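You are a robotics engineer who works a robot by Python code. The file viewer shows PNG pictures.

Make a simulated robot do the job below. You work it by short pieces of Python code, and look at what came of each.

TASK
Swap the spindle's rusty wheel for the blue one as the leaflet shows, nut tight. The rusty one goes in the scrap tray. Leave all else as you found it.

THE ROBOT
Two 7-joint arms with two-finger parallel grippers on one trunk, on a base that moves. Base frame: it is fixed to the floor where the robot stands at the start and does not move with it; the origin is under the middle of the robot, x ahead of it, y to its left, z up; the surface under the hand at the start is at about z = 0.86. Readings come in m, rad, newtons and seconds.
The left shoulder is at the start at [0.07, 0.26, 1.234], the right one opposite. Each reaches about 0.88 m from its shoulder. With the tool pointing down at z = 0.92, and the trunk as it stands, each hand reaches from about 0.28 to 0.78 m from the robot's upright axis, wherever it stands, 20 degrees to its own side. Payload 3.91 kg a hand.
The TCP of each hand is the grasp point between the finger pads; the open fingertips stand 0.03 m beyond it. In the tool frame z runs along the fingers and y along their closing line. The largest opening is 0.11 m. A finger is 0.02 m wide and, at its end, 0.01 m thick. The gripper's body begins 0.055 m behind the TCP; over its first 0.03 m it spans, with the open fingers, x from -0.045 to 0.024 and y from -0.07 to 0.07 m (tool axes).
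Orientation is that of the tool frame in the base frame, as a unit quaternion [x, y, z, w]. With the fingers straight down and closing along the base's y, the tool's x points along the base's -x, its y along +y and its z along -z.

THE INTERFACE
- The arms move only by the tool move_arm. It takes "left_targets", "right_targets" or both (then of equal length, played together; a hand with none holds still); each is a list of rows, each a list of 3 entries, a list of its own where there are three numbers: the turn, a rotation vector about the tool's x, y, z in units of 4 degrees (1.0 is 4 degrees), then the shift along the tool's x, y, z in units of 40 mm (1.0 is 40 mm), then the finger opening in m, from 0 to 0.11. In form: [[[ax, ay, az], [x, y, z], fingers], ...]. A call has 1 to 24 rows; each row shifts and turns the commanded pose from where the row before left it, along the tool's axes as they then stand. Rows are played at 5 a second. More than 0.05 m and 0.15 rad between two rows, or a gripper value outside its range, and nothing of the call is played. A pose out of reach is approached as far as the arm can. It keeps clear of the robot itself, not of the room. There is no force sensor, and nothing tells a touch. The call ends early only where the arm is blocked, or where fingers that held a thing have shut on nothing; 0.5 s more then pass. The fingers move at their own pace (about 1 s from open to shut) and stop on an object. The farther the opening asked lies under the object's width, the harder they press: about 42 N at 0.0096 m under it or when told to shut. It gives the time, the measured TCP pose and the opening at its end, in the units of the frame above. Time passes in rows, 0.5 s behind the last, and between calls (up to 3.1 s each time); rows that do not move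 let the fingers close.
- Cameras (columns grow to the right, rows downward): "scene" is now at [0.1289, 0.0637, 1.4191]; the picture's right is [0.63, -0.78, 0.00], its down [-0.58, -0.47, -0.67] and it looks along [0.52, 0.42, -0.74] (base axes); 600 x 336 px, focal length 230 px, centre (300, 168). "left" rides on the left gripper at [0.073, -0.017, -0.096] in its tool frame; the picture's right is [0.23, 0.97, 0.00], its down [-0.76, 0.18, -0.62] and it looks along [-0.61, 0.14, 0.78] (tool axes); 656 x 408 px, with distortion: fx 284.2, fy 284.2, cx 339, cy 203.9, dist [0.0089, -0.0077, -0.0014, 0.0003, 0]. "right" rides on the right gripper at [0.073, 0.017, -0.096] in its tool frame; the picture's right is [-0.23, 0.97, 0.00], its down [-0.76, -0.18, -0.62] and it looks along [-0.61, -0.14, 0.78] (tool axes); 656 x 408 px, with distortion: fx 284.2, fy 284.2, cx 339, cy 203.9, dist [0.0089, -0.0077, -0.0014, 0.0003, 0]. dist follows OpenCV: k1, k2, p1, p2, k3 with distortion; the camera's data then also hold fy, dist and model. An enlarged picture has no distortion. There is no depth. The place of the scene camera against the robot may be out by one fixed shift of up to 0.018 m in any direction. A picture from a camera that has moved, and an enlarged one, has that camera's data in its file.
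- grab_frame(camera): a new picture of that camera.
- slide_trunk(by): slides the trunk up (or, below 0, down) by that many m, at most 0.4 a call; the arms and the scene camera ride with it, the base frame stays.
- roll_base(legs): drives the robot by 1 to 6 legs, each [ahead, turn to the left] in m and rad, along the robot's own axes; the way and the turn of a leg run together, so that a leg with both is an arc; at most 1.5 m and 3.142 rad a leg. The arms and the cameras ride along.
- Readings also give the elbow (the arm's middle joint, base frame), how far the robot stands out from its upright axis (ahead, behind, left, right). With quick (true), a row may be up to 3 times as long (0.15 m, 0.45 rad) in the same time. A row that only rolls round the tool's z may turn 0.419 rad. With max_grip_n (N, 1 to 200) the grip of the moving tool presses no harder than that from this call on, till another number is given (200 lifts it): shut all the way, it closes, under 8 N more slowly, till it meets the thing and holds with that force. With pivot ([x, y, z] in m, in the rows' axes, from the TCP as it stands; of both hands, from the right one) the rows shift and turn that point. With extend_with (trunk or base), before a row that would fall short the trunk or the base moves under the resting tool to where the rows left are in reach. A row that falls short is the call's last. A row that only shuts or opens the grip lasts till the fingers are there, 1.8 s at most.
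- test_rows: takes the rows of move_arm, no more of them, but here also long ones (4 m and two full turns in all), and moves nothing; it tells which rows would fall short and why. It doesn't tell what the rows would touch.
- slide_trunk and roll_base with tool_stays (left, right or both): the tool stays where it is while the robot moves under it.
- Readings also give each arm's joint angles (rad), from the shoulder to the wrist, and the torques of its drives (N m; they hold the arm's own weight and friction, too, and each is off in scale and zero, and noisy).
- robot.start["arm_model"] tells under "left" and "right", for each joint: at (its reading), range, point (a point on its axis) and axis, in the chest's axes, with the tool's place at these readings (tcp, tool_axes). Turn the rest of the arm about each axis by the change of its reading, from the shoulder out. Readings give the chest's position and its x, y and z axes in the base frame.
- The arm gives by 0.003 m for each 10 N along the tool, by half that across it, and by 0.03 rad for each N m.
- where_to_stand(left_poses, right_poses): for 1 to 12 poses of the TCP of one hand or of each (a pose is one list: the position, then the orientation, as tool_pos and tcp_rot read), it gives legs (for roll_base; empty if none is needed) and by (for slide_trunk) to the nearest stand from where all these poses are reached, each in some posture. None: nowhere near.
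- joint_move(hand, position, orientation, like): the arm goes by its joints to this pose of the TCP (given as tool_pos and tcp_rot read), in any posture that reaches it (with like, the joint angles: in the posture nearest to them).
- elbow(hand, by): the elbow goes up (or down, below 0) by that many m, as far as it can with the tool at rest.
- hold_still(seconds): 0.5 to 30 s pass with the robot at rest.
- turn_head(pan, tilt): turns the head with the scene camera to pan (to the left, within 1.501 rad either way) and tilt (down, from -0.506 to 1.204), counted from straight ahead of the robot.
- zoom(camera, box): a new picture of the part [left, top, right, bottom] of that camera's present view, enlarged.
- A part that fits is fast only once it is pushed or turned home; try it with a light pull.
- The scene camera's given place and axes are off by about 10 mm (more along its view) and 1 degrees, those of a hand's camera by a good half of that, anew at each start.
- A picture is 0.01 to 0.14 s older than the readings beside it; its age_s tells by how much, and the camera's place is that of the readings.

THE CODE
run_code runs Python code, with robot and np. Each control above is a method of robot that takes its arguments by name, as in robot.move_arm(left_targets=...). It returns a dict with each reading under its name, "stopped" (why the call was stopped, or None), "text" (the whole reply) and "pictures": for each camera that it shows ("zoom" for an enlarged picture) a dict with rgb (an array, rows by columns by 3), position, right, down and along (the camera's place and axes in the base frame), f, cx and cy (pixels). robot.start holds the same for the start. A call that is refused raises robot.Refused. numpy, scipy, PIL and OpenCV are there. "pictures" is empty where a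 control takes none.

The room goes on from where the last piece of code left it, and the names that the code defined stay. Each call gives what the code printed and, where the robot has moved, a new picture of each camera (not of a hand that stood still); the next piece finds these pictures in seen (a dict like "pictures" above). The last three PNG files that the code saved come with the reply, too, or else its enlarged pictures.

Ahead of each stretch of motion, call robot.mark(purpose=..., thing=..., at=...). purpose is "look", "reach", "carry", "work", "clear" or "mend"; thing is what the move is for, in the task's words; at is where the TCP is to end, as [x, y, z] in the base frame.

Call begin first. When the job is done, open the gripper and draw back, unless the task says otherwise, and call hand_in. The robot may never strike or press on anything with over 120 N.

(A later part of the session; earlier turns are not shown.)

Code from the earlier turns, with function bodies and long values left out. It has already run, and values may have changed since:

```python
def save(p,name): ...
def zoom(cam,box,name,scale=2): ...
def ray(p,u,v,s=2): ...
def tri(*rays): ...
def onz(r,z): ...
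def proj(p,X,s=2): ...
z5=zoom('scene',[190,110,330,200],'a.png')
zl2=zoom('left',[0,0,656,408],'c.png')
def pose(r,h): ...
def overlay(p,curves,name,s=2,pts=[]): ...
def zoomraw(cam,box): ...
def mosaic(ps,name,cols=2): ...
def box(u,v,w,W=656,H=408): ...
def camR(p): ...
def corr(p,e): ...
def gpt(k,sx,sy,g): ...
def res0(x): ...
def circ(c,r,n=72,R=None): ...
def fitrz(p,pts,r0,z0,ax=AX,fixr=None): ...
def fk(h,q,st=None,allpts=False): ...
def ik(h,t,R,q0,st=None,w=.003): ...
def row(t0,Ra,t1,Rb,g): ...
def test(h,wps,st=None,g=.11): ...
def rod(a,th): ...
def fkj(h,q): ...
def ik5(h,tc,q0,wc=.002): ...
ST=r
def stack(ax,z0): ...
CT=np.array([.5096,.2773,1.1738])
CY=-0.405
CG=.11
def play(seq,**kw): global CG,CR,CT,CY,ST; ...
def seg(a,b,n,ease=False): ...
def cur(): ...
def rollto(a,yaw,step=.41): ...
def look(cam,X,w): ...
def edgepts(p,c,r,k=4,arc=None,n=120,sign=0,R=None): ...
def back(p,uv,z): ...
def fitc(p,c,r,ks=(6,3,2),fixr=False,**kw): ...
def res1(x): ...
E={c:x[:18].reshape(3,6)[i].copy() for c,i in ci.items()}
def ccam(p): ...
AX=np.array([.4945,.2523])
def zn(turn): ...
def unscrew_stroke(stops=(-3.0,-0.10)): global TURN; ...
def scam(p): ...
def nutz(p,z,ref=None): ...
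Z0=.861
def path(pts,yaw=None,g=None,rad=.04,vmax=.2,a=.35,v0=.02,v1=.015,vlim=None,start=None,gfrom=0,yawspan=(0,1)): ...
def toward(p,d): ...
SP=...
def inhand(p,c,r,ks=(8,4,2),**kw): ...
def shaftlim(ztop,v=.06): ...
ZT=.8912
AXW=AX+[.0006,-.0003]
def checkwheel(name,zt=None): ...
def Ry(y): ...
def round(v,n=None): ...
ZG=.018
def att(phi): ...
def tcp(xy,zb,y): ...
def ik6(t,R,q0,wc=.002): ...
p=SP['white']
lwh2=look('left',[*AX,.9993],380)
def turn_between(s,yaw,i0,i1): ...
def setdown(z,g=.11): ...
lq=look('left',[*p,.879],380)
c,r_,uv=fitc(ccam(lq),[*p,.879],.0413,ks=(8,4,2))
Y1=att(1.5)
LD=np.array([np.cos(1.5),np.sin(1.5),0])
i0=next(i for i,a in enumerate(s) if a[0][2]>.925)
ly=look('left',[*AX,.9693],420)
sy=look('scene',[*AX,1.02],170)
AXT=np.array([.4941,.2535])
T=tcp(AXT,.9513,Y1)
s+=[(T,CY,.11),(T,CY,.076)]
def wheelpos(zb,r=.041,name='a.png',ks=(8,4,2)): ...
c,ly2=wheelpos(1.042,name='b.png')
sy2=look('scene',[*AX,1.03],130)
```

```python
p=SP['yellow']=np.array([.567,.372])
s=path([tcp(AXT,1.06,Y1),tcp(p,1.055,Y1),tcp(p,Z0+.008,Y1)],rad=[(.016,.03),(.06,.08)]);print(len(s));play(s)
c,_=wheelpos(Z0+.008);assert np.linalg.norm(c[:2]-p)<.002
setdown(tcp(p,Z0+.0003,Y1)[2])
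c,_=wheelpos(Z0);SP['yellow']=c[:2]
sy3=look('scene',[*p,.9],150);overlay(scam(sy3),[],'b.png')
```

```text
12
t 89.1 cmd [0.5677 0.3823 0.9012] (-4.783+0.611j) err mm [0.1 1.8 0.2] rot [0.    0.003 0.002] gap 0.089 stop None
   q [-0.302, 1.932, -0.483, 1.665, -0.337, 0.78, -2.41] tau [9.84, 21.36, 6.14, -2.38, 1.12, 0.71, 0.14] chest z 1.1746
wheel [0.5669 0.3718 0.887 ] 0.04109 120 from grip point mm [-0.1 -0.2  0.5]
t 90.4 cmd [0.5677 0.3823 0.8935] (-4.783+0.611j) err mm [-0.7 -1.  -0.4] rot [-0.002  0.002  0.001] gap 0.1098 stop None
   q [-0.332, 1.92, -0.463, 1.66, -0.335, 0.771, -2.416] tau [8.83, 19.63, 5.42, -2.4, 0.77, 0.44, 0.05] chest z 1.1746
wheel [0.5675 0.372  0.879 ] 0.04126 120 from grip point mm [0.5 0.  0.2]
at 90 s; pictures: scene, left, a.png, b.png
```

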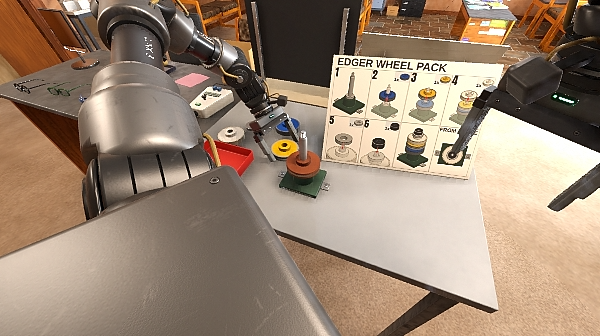

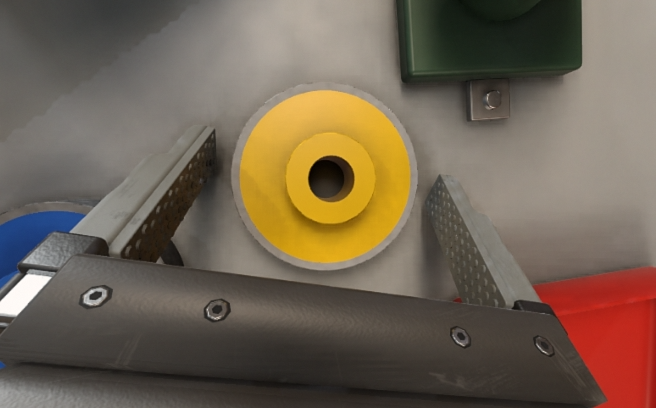

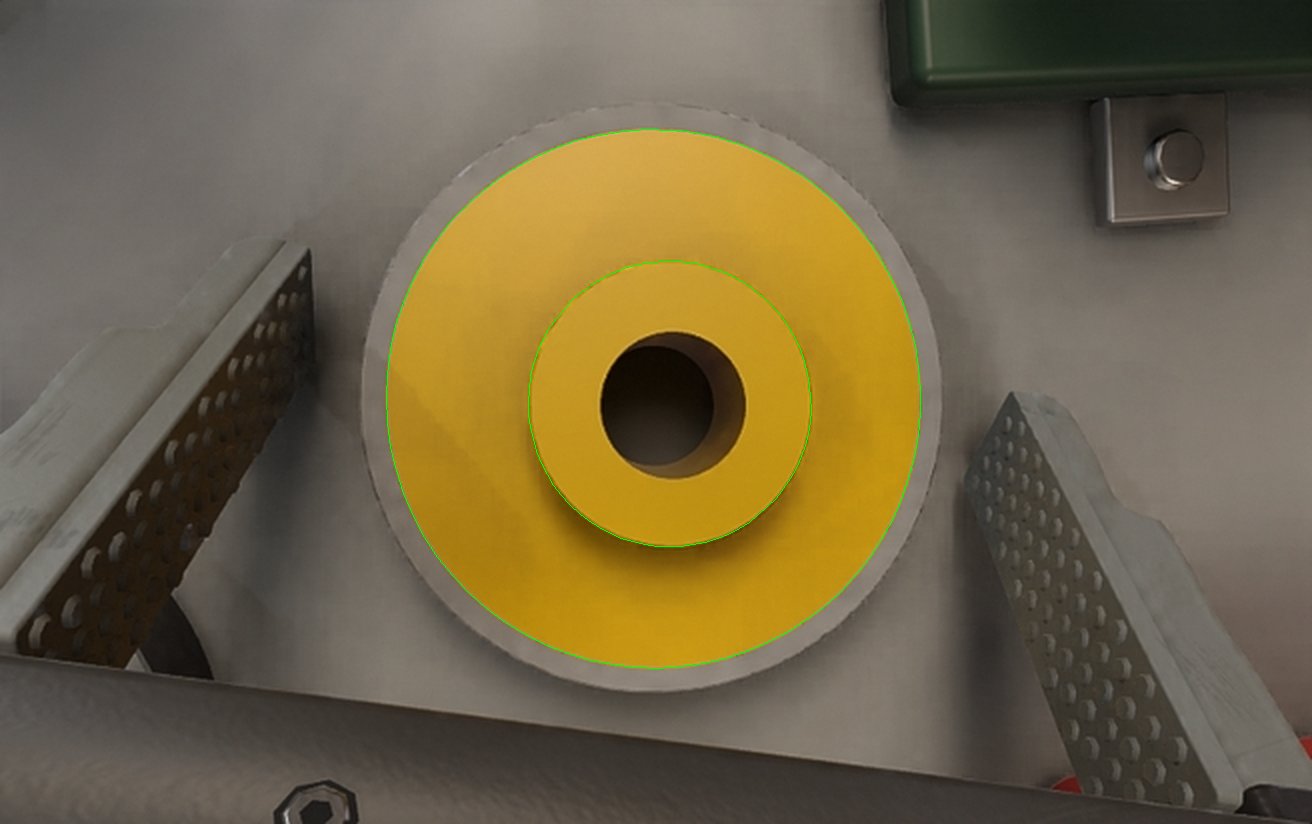

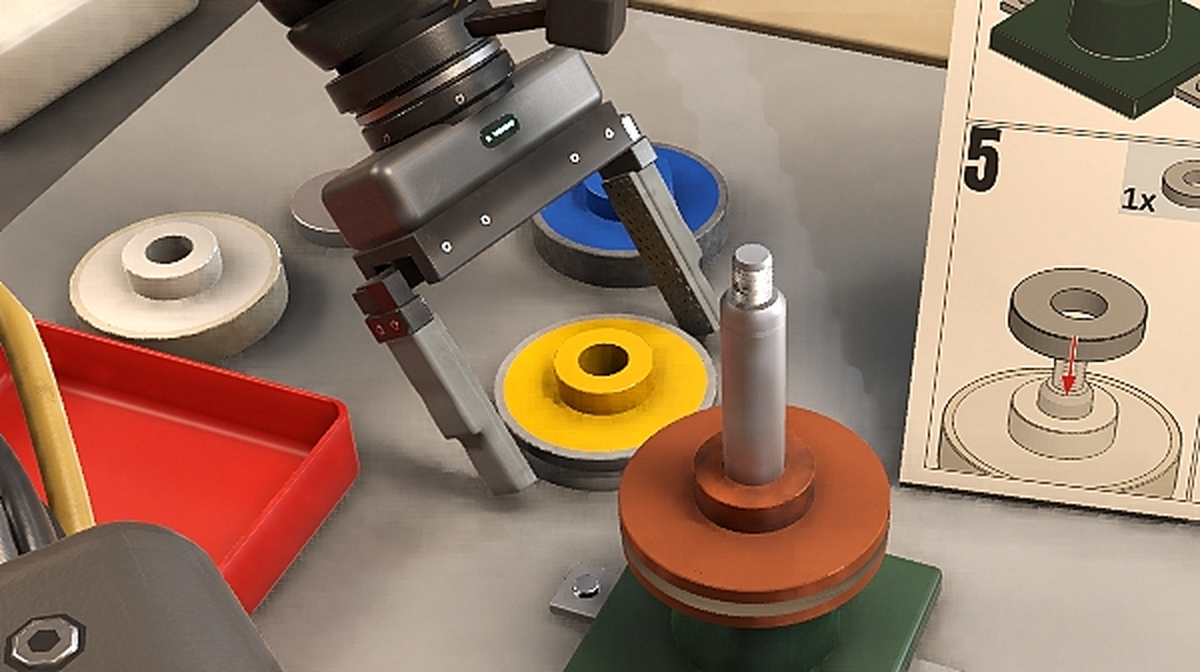

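```python
T=tcp(AXT,.9213,Y1)
robot.mark(purpose='reach',thing='rusty wheel',at=[*map(float,T)])
s=path([tcp(p,.94,Y1),T+LD*.085+[0,0,.03],T],rad=[(.045,.04),.03]);print(len(s));play(s)
c,lr1=wheelpos(.9213,r=.0445)
sr=look('scene',[*AX,1.02],170);overlay(scam(sr),[],'b.png')
```

```text
11
t 93.0 cmd [0.4948 0.2638 0.9535] (-4.783+0.611j) err mm [ 0.2 -0.9 -0.6] rot [ 0. -0. -0.] gap 0.1098 stop None
   q [-0.042, 2.009, -0.503, 2.182, -0.379, 0.445, -2.136] tau [7.19, 16.81, 5.76, -1.39, 1.17, 0.34, 0.09] chest z 1.1746
wheel [0.4944 0.2544 0.9393] 0.0452 100 from grip point mm [0.3 0.9 0.5]
at 93 s; pictures: scene, left, a.png, b.png
```

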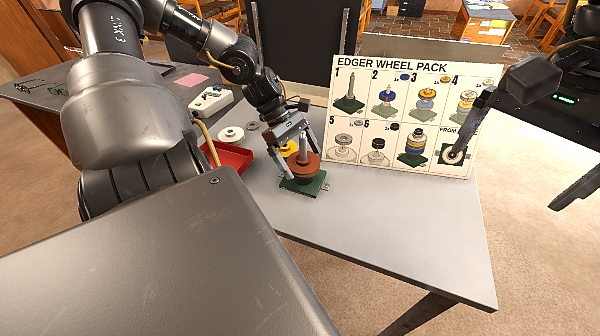

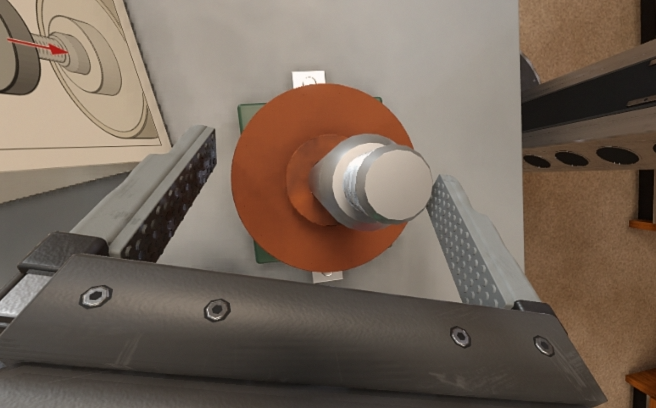

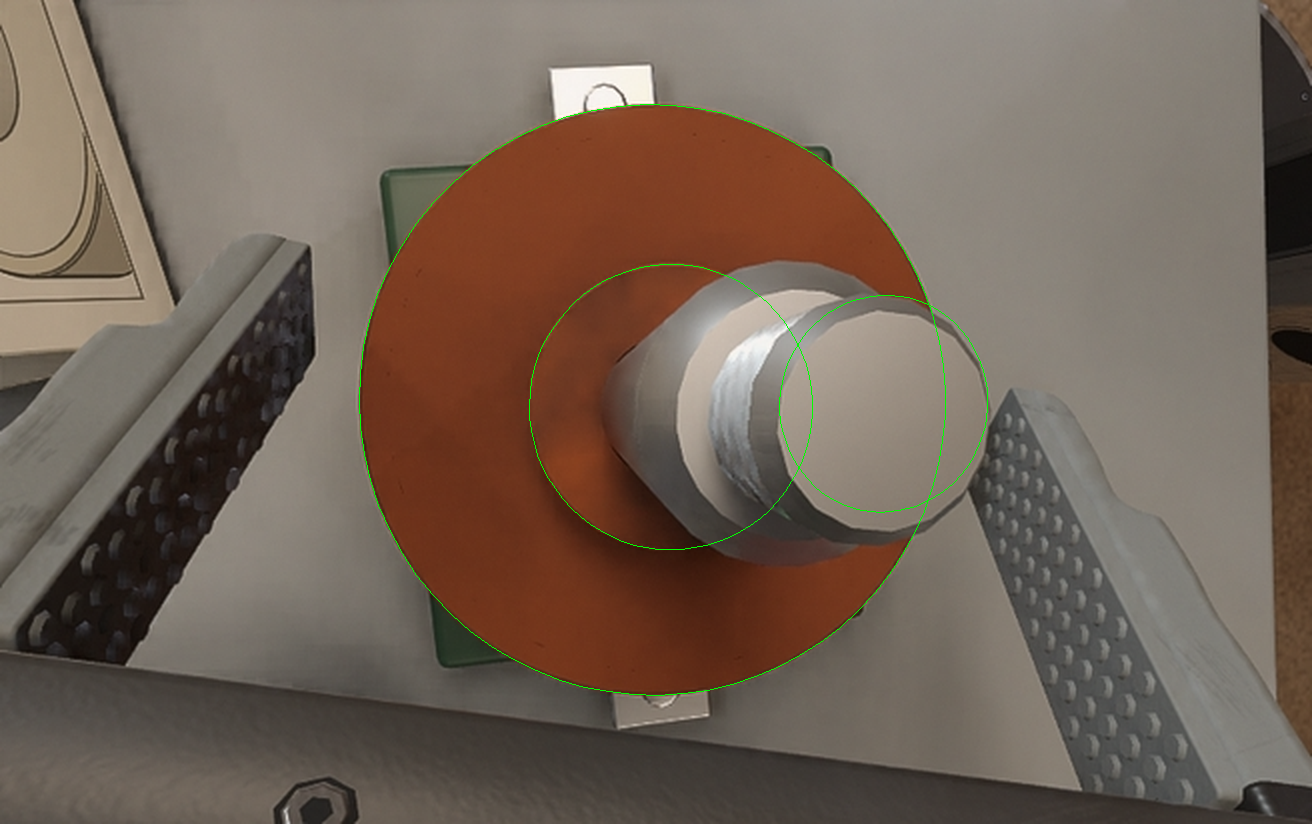

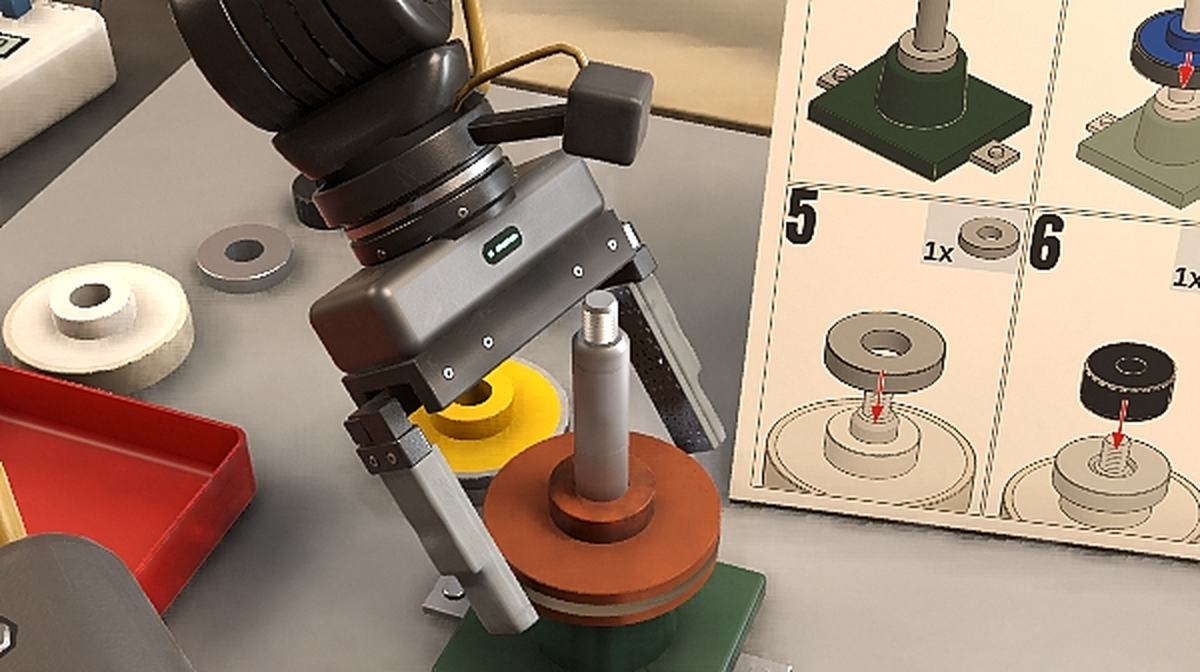

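```python
cz5=corr(z5,E['scene']);cl=corr(zl2,E['left'])
TC=[tri(ray(cz5,*a),ray(cl,*b)) for a,b in zip(((408,232),(720,340),(530,590),(190,447)),((812,268),(608,266),(594,50),(850,56)))];print(TC)
TC=np.array([t[0] for t in TC]);p=TC.mean(0)[:2];print(p);Y2=att(1.785)
play([(CT.copy(),CY,.076)])
c,lr2=wheelpos(.9213,r=.045)
robot.mark(purpose='carry',thing='rusty wheel',at=[*map(float,tcp(p,Z0+.003,Y2))])
T0=CT.copy()
s=path([tcp(AXT,1.062,Y1),tcp(toward(p,.11),1.058,Y1),tcp(p,.985,Y2),tcp(p,.915,Y2)],rad=[(.02,.03),.05,.05],vlim=lambda P:.07 if np.linalg.norm((P-T0)[:2])<.002 else 1)
i0=next(i for i,a in enumerate(s) if np.linalg.norm((a[0]-T0)[:2])>.02);s=turn_between(s,Y2,i0,len(s)-2);print(len(s));play(s)
c,lr3=wheelpos(.915,r=.045)
lt=look('left',[*p,.9],656);overlay(ccam(lt),[np.r_[TC,TC[:1]]],'b.png')
ssp=look('scene',[*AX,.96],130);overlay(scam(ssp),[],'c.png')
```

```text
[(array([0.4561, 0.5986, 0.8954]), [0.0, 0.0]), (array([0.491 , 0.4337, 0.896 ]), [0.0007, 0.0007]), (array([0.3449, 0.4019, 0.8945]), [0.0008, 0.0008]), (array([0.3098, 0.5664, 0.8973]), [0.0008, 0.0008])]
[0.4005 0.5001]
t 93.8 cmd [0.4948 0.2638 0.9535] (-4.783+0.611j) err mm [ 0.5 -0.6 -0.9] rot [ 0. -0. -0.] gap 0.0886 stop None
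   q [-0.042, 2.009, -0.504, 2.18, -0.379, 0.445, -2.138] tau [7.14, 17.47, 6.27, -0.86, 1.05, 0.36, 0.07] chest z 1.1746
wheel [0.4939 0.2541 0.9393] 0.04528 92 from grip point mm [-0.2  0.6  0.5]
22
t 99.3 cmd [0.3983 0.5102 0.9472] (-4.498+0.611j) err mm [-1.  -0.9 -1.4] rot [-0.     0.005 -0.005] gap 0.0891 stop None
   q [0.6, 2.215, -1.546, 1.874, -0.3, 0.82, -2.524] tau [-2.51, 18.35, 5.59, -2.45, 0.94, 0.77, 0.09] chest z 1.1736
wheel [0.4002 0.5006 0.933 ] 0.04527 101 from grip point mm [-0.3  0.5  0.5]
at 99 s; pictures: scene, left, a.png, b.png, c.png
```

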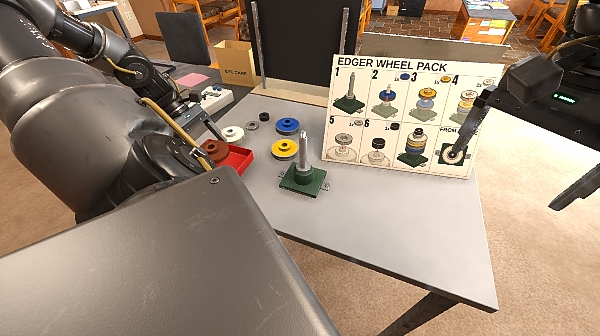

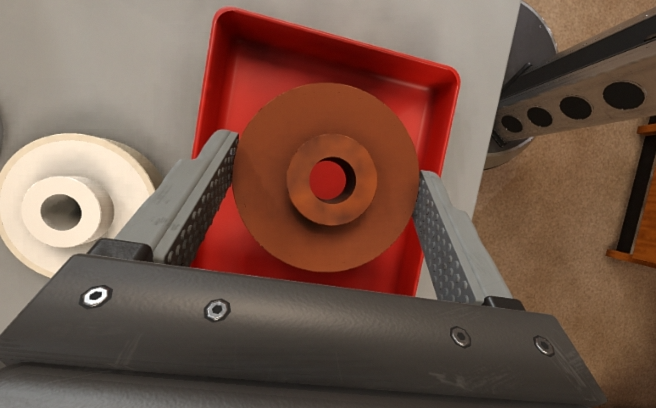

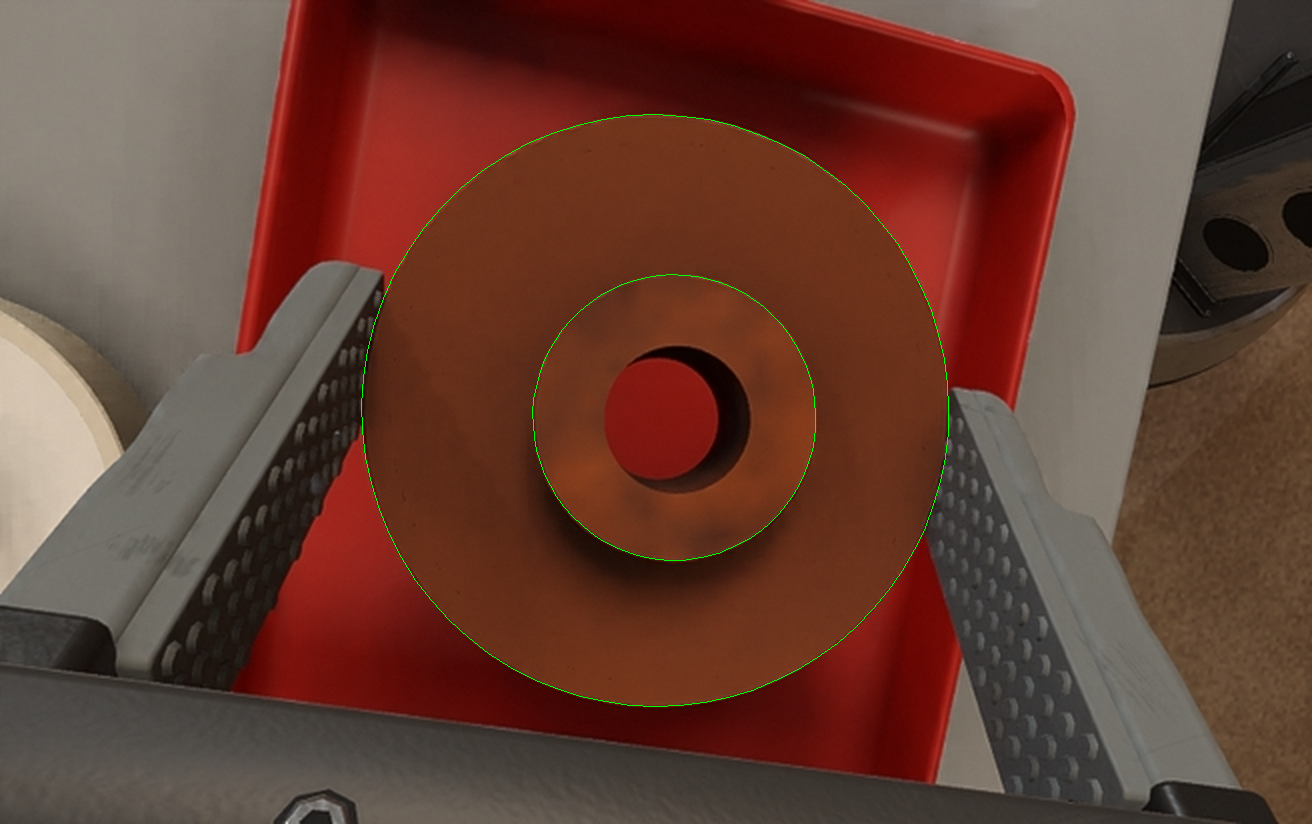

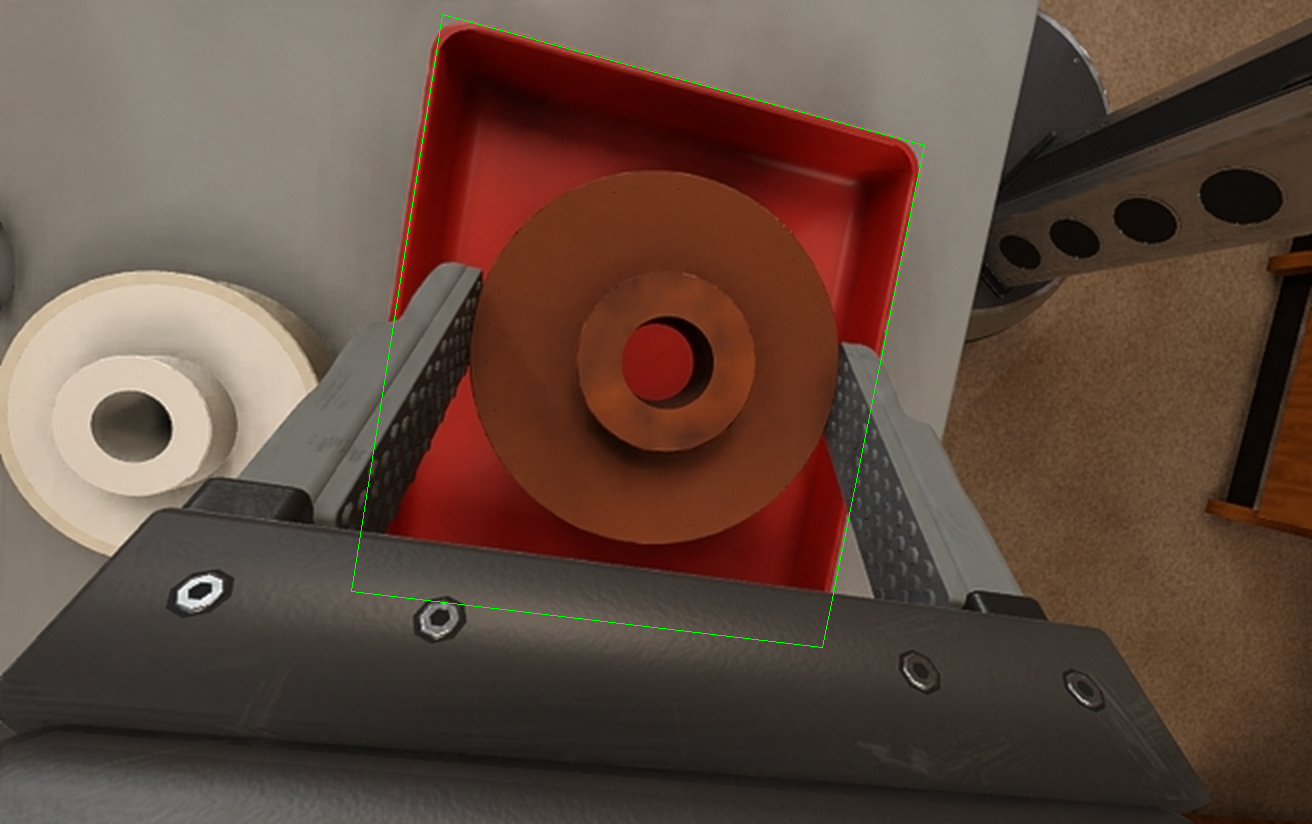

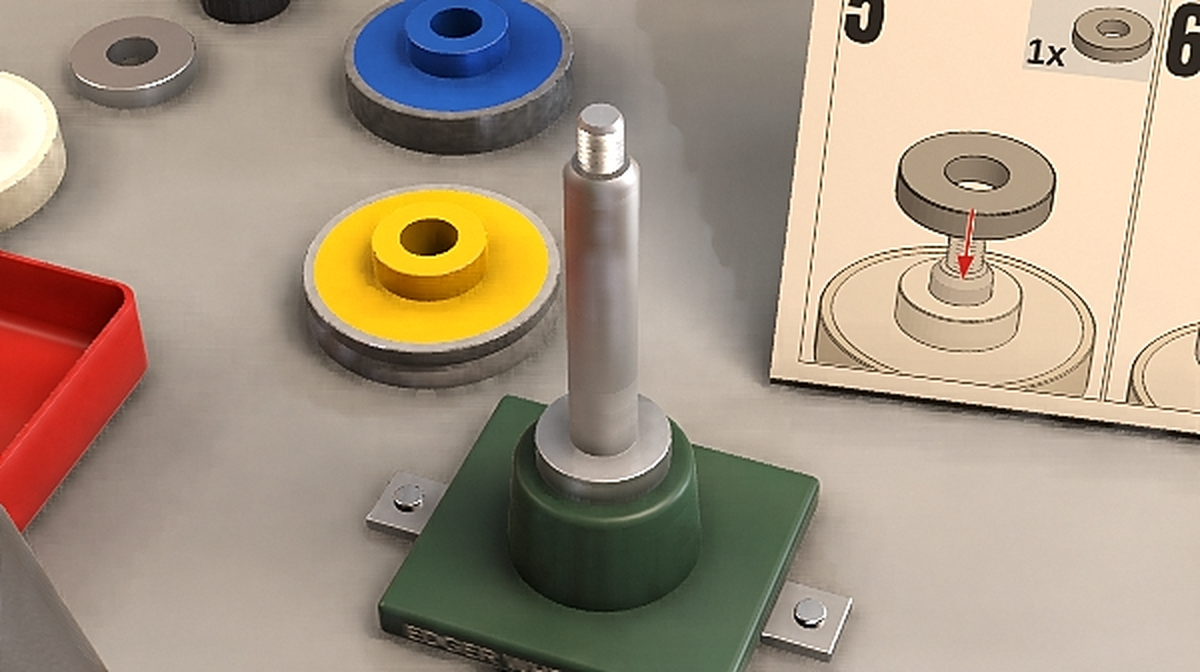

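```python
T=tcp(p,Z0+.0035,Y2)
s=path([T],vmax=.08,vlim=lambda P:.025 if P[2]<T[2]+.006 else 1);s+=[(T,CY,CG),(T,CY,.098)];play(s)
c,_=wheelpos(Z0+.0035,r=.045,name='c.png')
BL=np.array([.678,.4388]);Y3=att(1.7)
print(test('left',[(tcp(p,.95,Y2),Y2),(tcp(BL,.95,Y3),Y3),(tcp(BL,Z0,Y3),Y3),(tcp(BL,1.0,Y3),Y3),(tcp(AX,1.06,Y1),Y1)],ST),ik6(tcp(BL,Z0,Y3),Ry(Y3),np.array([-.3,1.9,-.4,1.3,-.4,.8,-2.3])))
robot.mark(purpose='reach',thing='blue wheel',at=[*map(float,tcp(BL,Z0,Y3))])
s=path([tcp(p,.945,Y2),tcp(BL,.945,Y3),tcp(BL,.895,Y3)],rad=[(.04,.05),(.06,.04)],g=.11,gfrom=.05,yaw=Y3,yawspan=(.25,.75));print(len(s));play(s)
c,_=wheelpos(Z0)
sb=look('scene',[*BL,.9],130);overlay(scam(sb),[],'b.png')
```

```text
t 101.4 cmd [0.3983 0.5102 0.8967] (-4.498+0.611j) err mm [-0.1 -2.5  0.7] rot [ 0.001  0.004 -0.003] gap 0.0979 stop None
   q [0.632, 2.114, -1.653, 1.836, -0.246, 0.749, -2.548] tau [-1.67, 17.44, 4.32, -1.85, 0.81, 0.41, 0.01] chest z 1.1736
wheel [0.4008 0.5015 0.8825] 0.0451 103 from grip point mm [0.4 1.4 0.5]
every row is in reach (array([-0.9138,  1.96  , -0.1379,  1.1148,  0.1068,  1.0466, -2.0073]), np.float64(3.6880419828070914e-05), np.float64(0.23816903330809425))
14
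t 104.6 cmd [0.6767 0.449  0.9272] (-4.583+0.611j) err mm [-1.1 -0.4 -1.7] rot [-0.005 -0.001  0.   ] gap 0.11 stop None
   q [-0.744, 1.929, -0.059, 1.15, -0.323, 1.056, -2.276] tau [11.9, 16.55, 4.85, -4.14, 0.79, 0.31, 0.04] chest z 1.174
wheel [0.6778 0.4399 0.879 ] 0.04127 120 from grip point mm [ -0.2   1.1 -33.5]
at 105 s; pictures: scene, left, c.png, a.png, b.png
```

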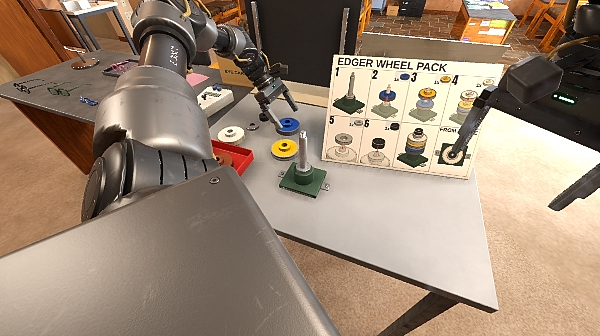

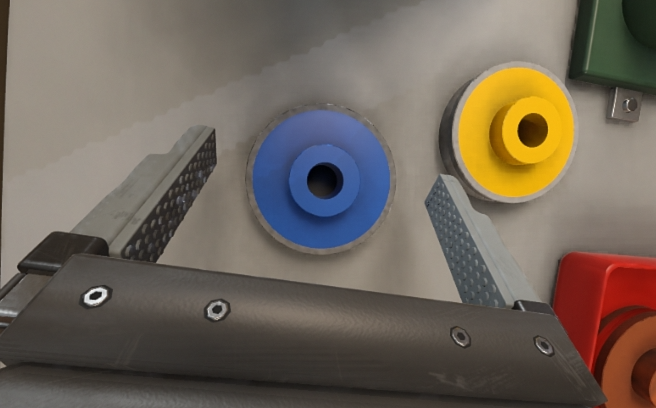

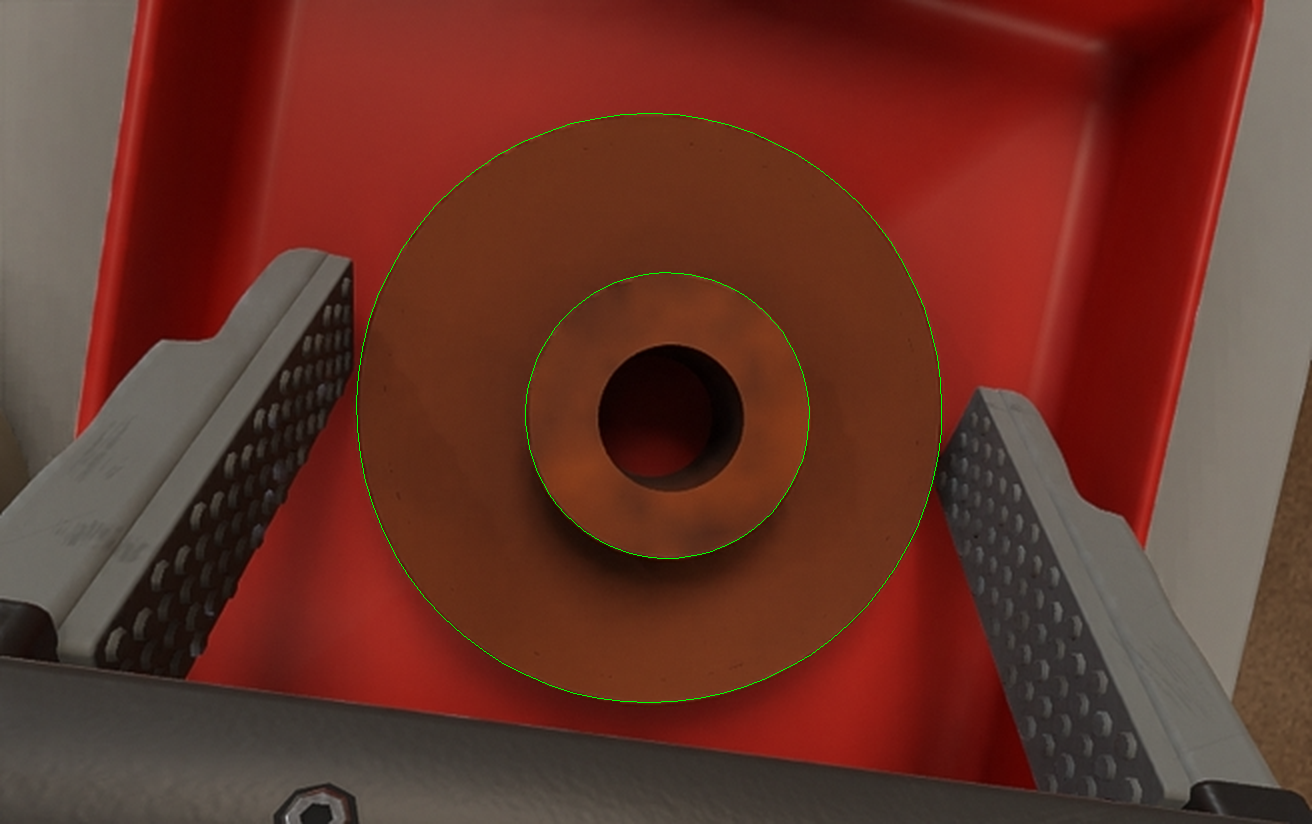

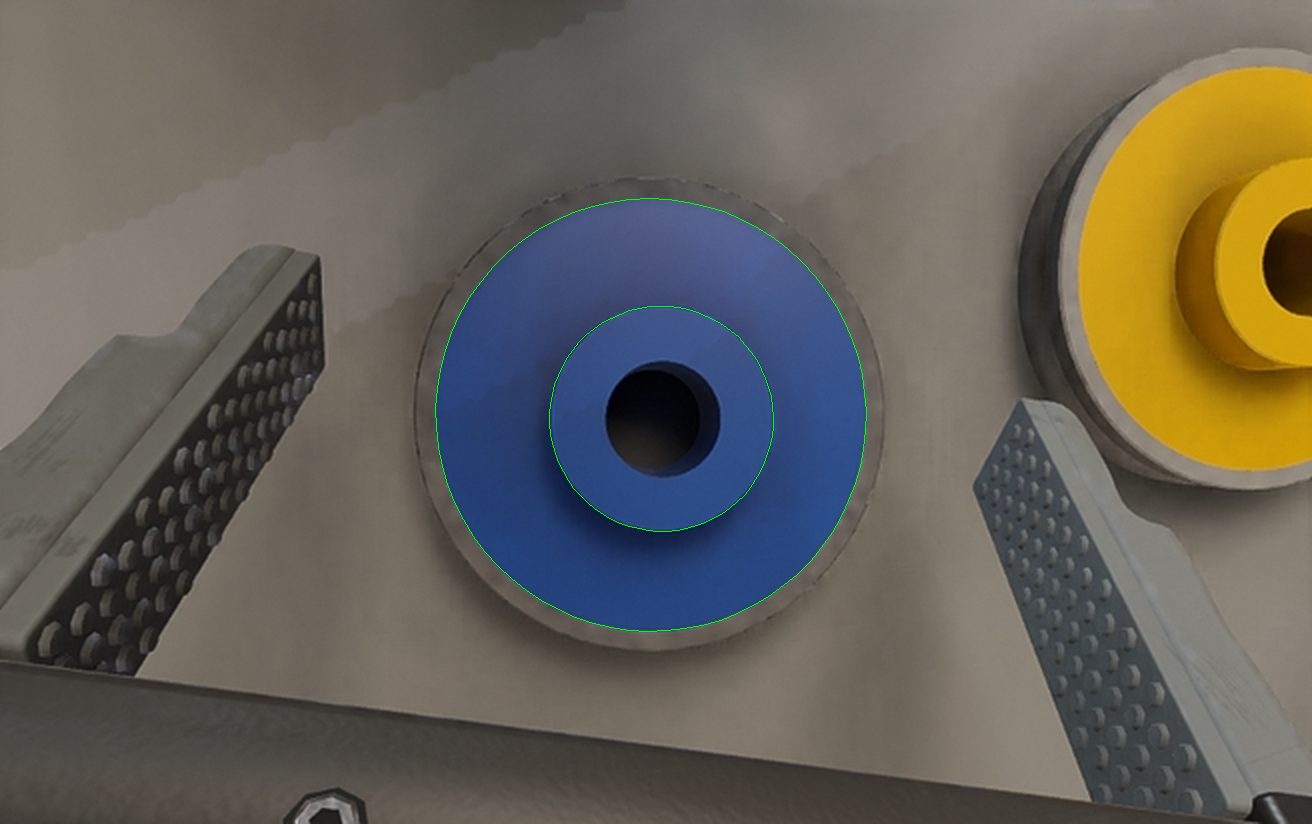

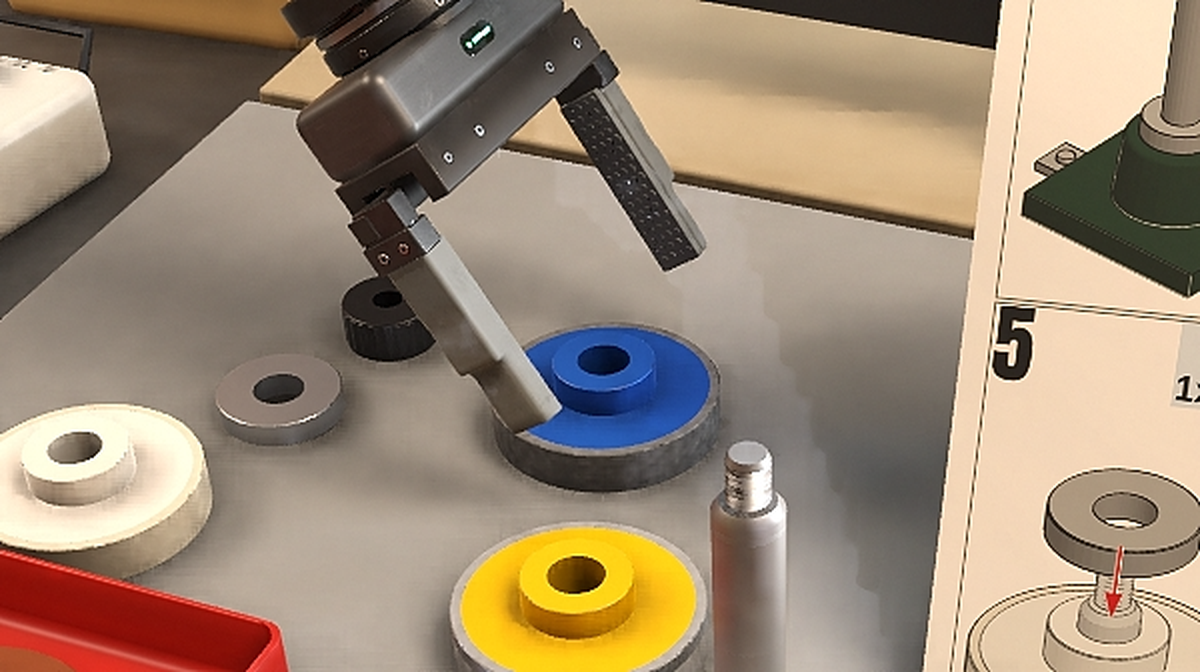

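```python
BL=c[:2].copy();T=tcp(BL,Z0+.0008,Y3)
s=path([T],vmax=.08);s+=[(T,CY,CG),(T,CY,.076)];play(s)
c,_=wheelpos(Z0,name='c.png');G=CT+Ry(CY).apply([0,0,ZG]);off=Ry(Y1).apply(Ry(CY).inv().apply(c-G));DZ=.0008
A=AXT-off[:2]
robot.mark(purpose='carry',thing='blue wheel',at=[*map(float,tcp(A,.9213+DZ,Y1))])
s=path([tcp(BL,.97,Y3),tcp(toward(BL,.11),1.066,Y1),tcp(A,1.07,Y1),tcp(A,1.042+DZ,Y1)],rad=[.05,.05,(.04,.025)],yaw=Y1,yawspan=(.2,.7));print(len(s));play(s)
def align(zb,name='b.png',r=.041):
    c,lp=wheelpos(zb,r=r);z=look('left',[*c[:2],zb+.015],110);cp=ccam(z)
    h,rh,_=fitc(cp,c+[0,0,.012],.0103,ks=(8,4,2));t,rt,uv=fitc(cp,[*AXT,1.0362],.005,ks=(8,4,2),fixr=True)
    overlay(cp,[circ(h,rh),circ(h-[0,0,.03],rh),circ(t,rt)],name);print('hole',h,rh,'tip',t,len(uv),'tip - wheel mm',((t-c)[:2]*1e3).round(2));return (t-c)[:2]
d=align(1.042)
```

```text
t 106.5 cmd [0.6765 0.4501 0.894 ] (-4.583+0.611j) err mm [-2.4 -0.2 -0.2] rot [-0.004 -0.002  0.001] gap 0.0886 stop None
   q [-0.901, 1.908, 0.031, 1.117, -0.239, 1.037, -2.25] tau [11.6, 14.4, 4.68, -4.37, 0.83, 0.31, 0.04] chest z 1.174
wheel [0.6776 0.4401 0.879 ] 0.04118 120 from grip point mm [-0.2  0.2 -0.3]
14
t 109.7 cmd [0.495  0.2635 1.075 ] (-4.783+0.611j) err mm [-0.3 -0.9  1. ] rot [ 0.002  0.004 -0.002] gap 0.0886 stop None
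   q [0.305, 2.073, -0.38, 2.185, -0.661, 0.712, -1.99] tau [6.62, 17.11, 7.24, -3.6, 1.57, 0.4, 0.03] chest z 1.1739
wheel [0.4941 0.2534 1.06  ] 0.04119 120 from grip point mm [-0.2  0.2 -0.3]
hole [0.4941 0.2533 1.072 ] 0.010320407148863429 tip [0.4944 0.2537 1.0362] 40 tip - wheel mm [0.35 0.29]
at 110 s; pictures: scene, left, c.png, a.png, b.png
```

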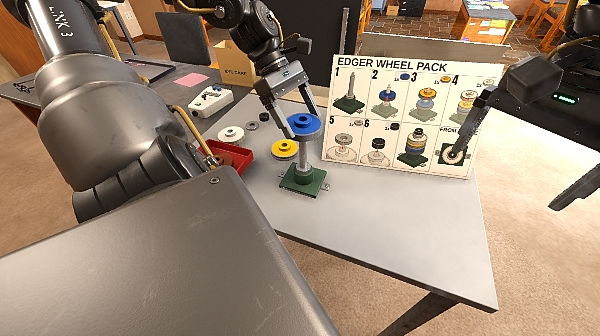

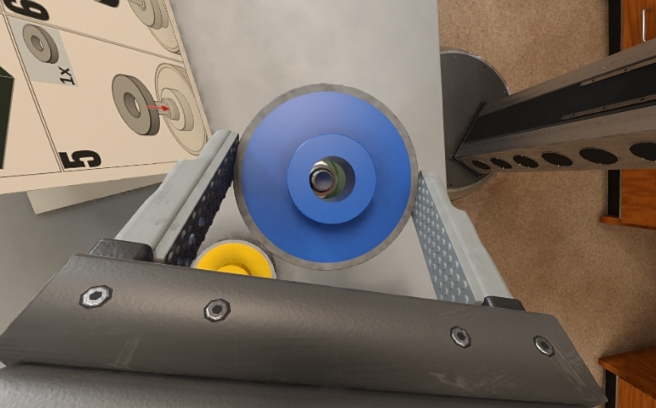

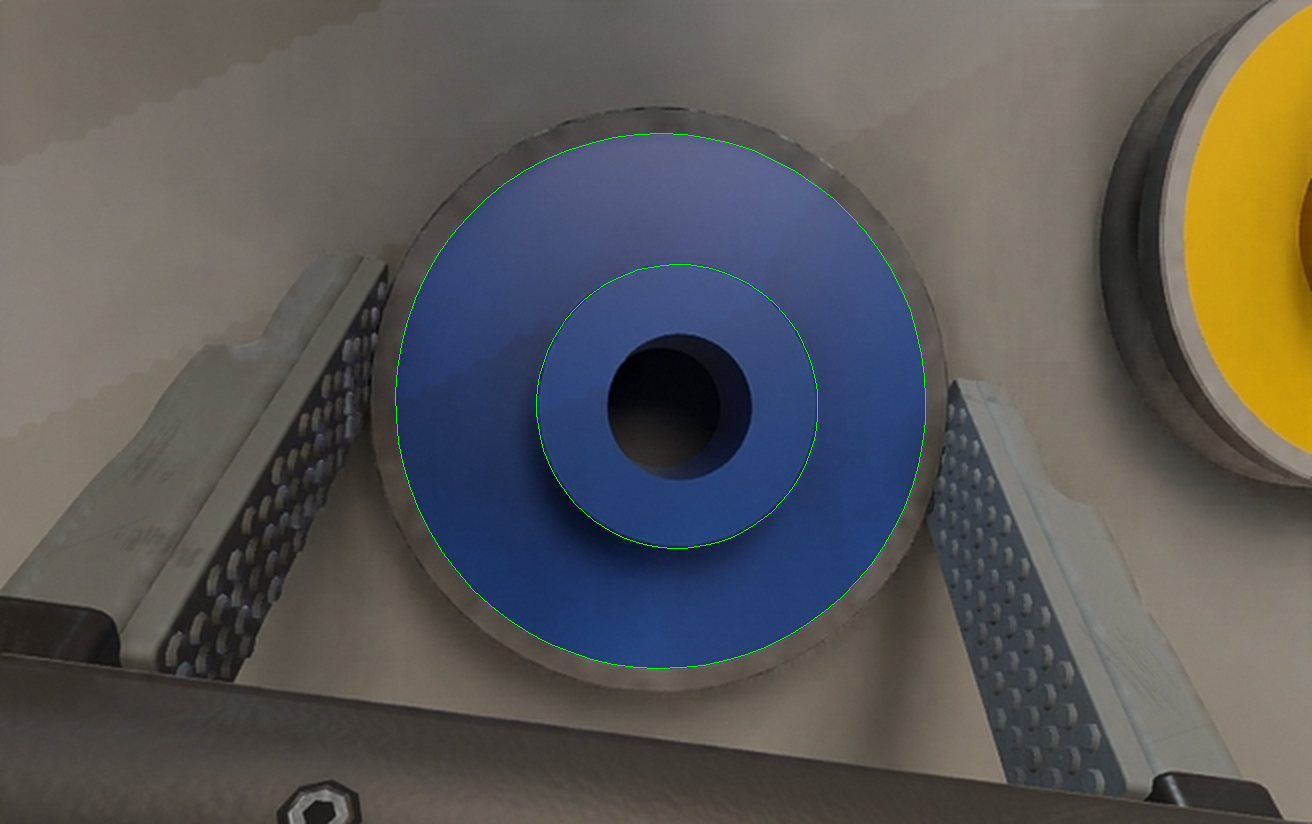

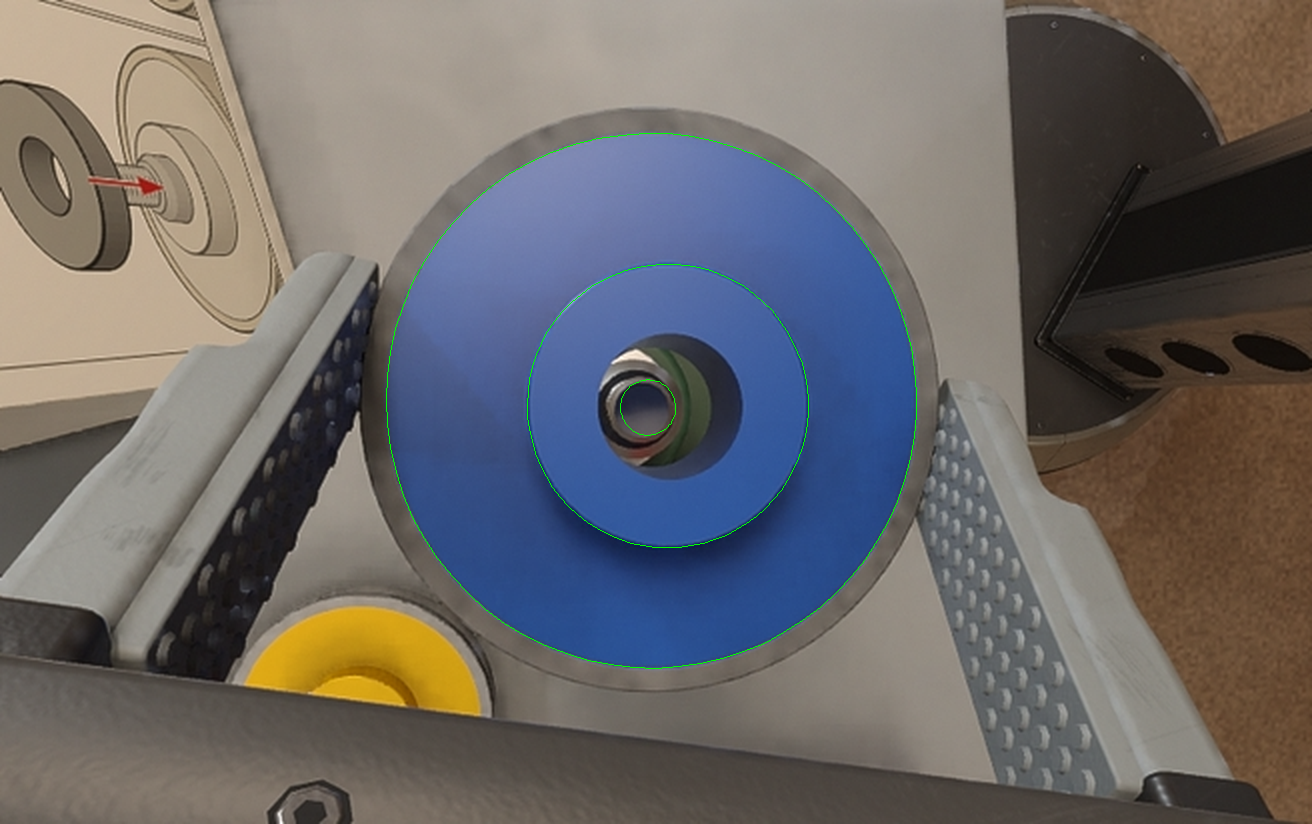

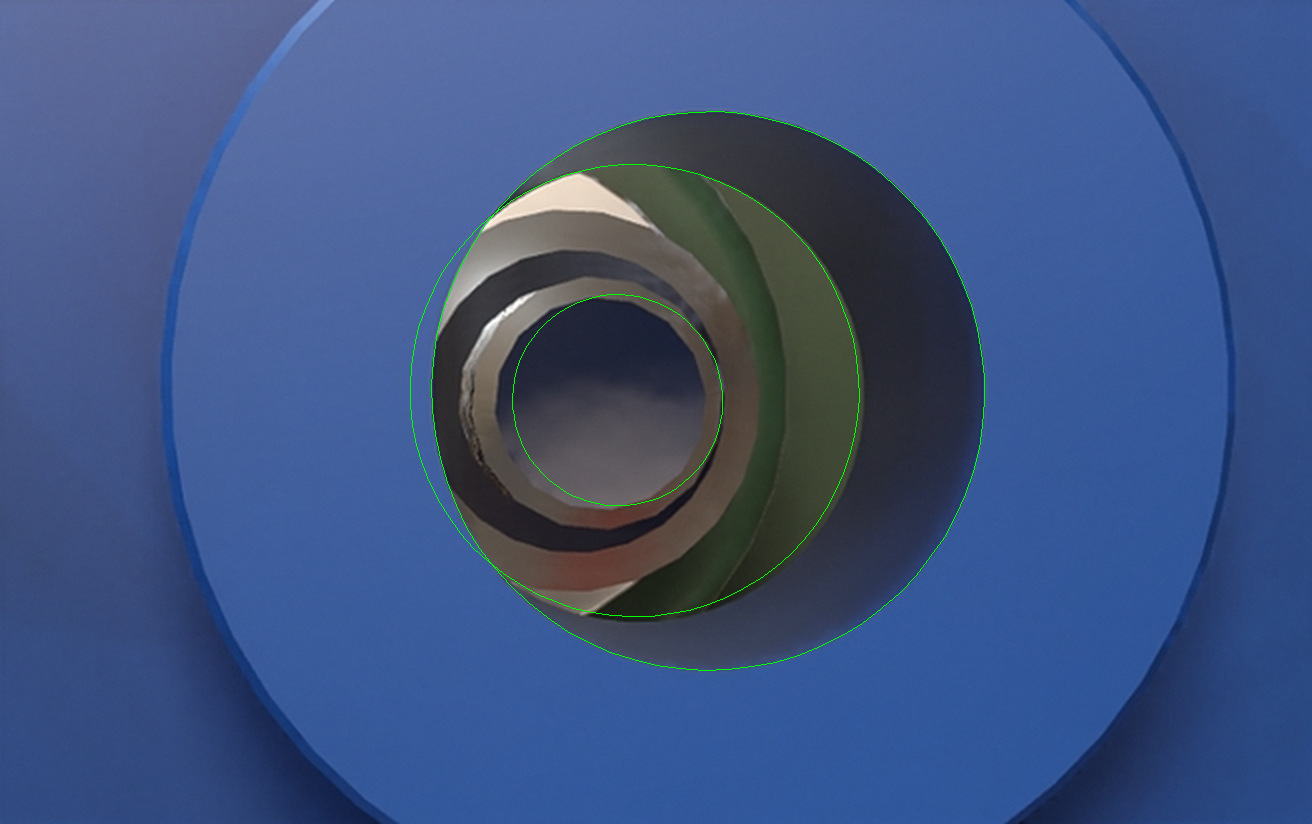

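```python
A=A+[.0008,.0004]
def slide_on(A,zb,DZ):
    z1=tcp(A,1.024+DZ,Y1)[2]
    r=play(path([tcp(A,1.03+DZ,Y1),tcp(A,1.006+DZ,Y1)],rad=.003,vmax=.05,vlim=lambda P:.025 if P[2]<z1 else 1))
    assert r['left_tool_pos'][2]-CT[2]<.003 and r['left_joint torques'][1]>13,'resistance'
    T=tcp(A,zb+DZ-.0008,Y1)
    return play(path([T],vmax=.06,vlim=lambda P:.02 if P[2]<T[2]+.005 else 1))
slide_on(A,.9213,DZ)
c,_=wheelpos(.9213)
sb=look('scene',[*AX,.96],130);overlay(scam(sb),[circ([*AX,.9393],.045),circ([*AX,.9213],.045)],'b.png')
```

```text
t 111.3 cmd [0.4958 0.2639 1.039 ] (-4.783+0.611j) err mm [ 0.4 -1.1 -0.1] rot [ 0.002  0.004 -0.002] gap 0.0886 stop None
   q [0.271, 2.018, -0.429, 2.192, -0.654, 0.627, -2.039] tau [6.88, 16.54, 7.58, -2.75, 1.62, 0.39, 0.1] chest z 1.1739
t 113.4 cmd [0.4958 0.2639 0.9535] (-4.783+0.611j) err mm [-0.8 -0.3  1.9] rot [-0.002  0.001 -0.002] gap 0.0886 stop None
   q [0.176, 1.868, -0.517, 2.173, -0.639, 0.443, -2.164] tau [6.87, 17.99, 7.24, -1.94, 1.1, 0.09, 0.07] chest z 1.1739
wheel [0.4949 0.2538 0.9393] 0.04096 102 from grip point mm [-0.1  0.2  0.5]
at 113 s; pictures: scene, left, a.png, b.png
```

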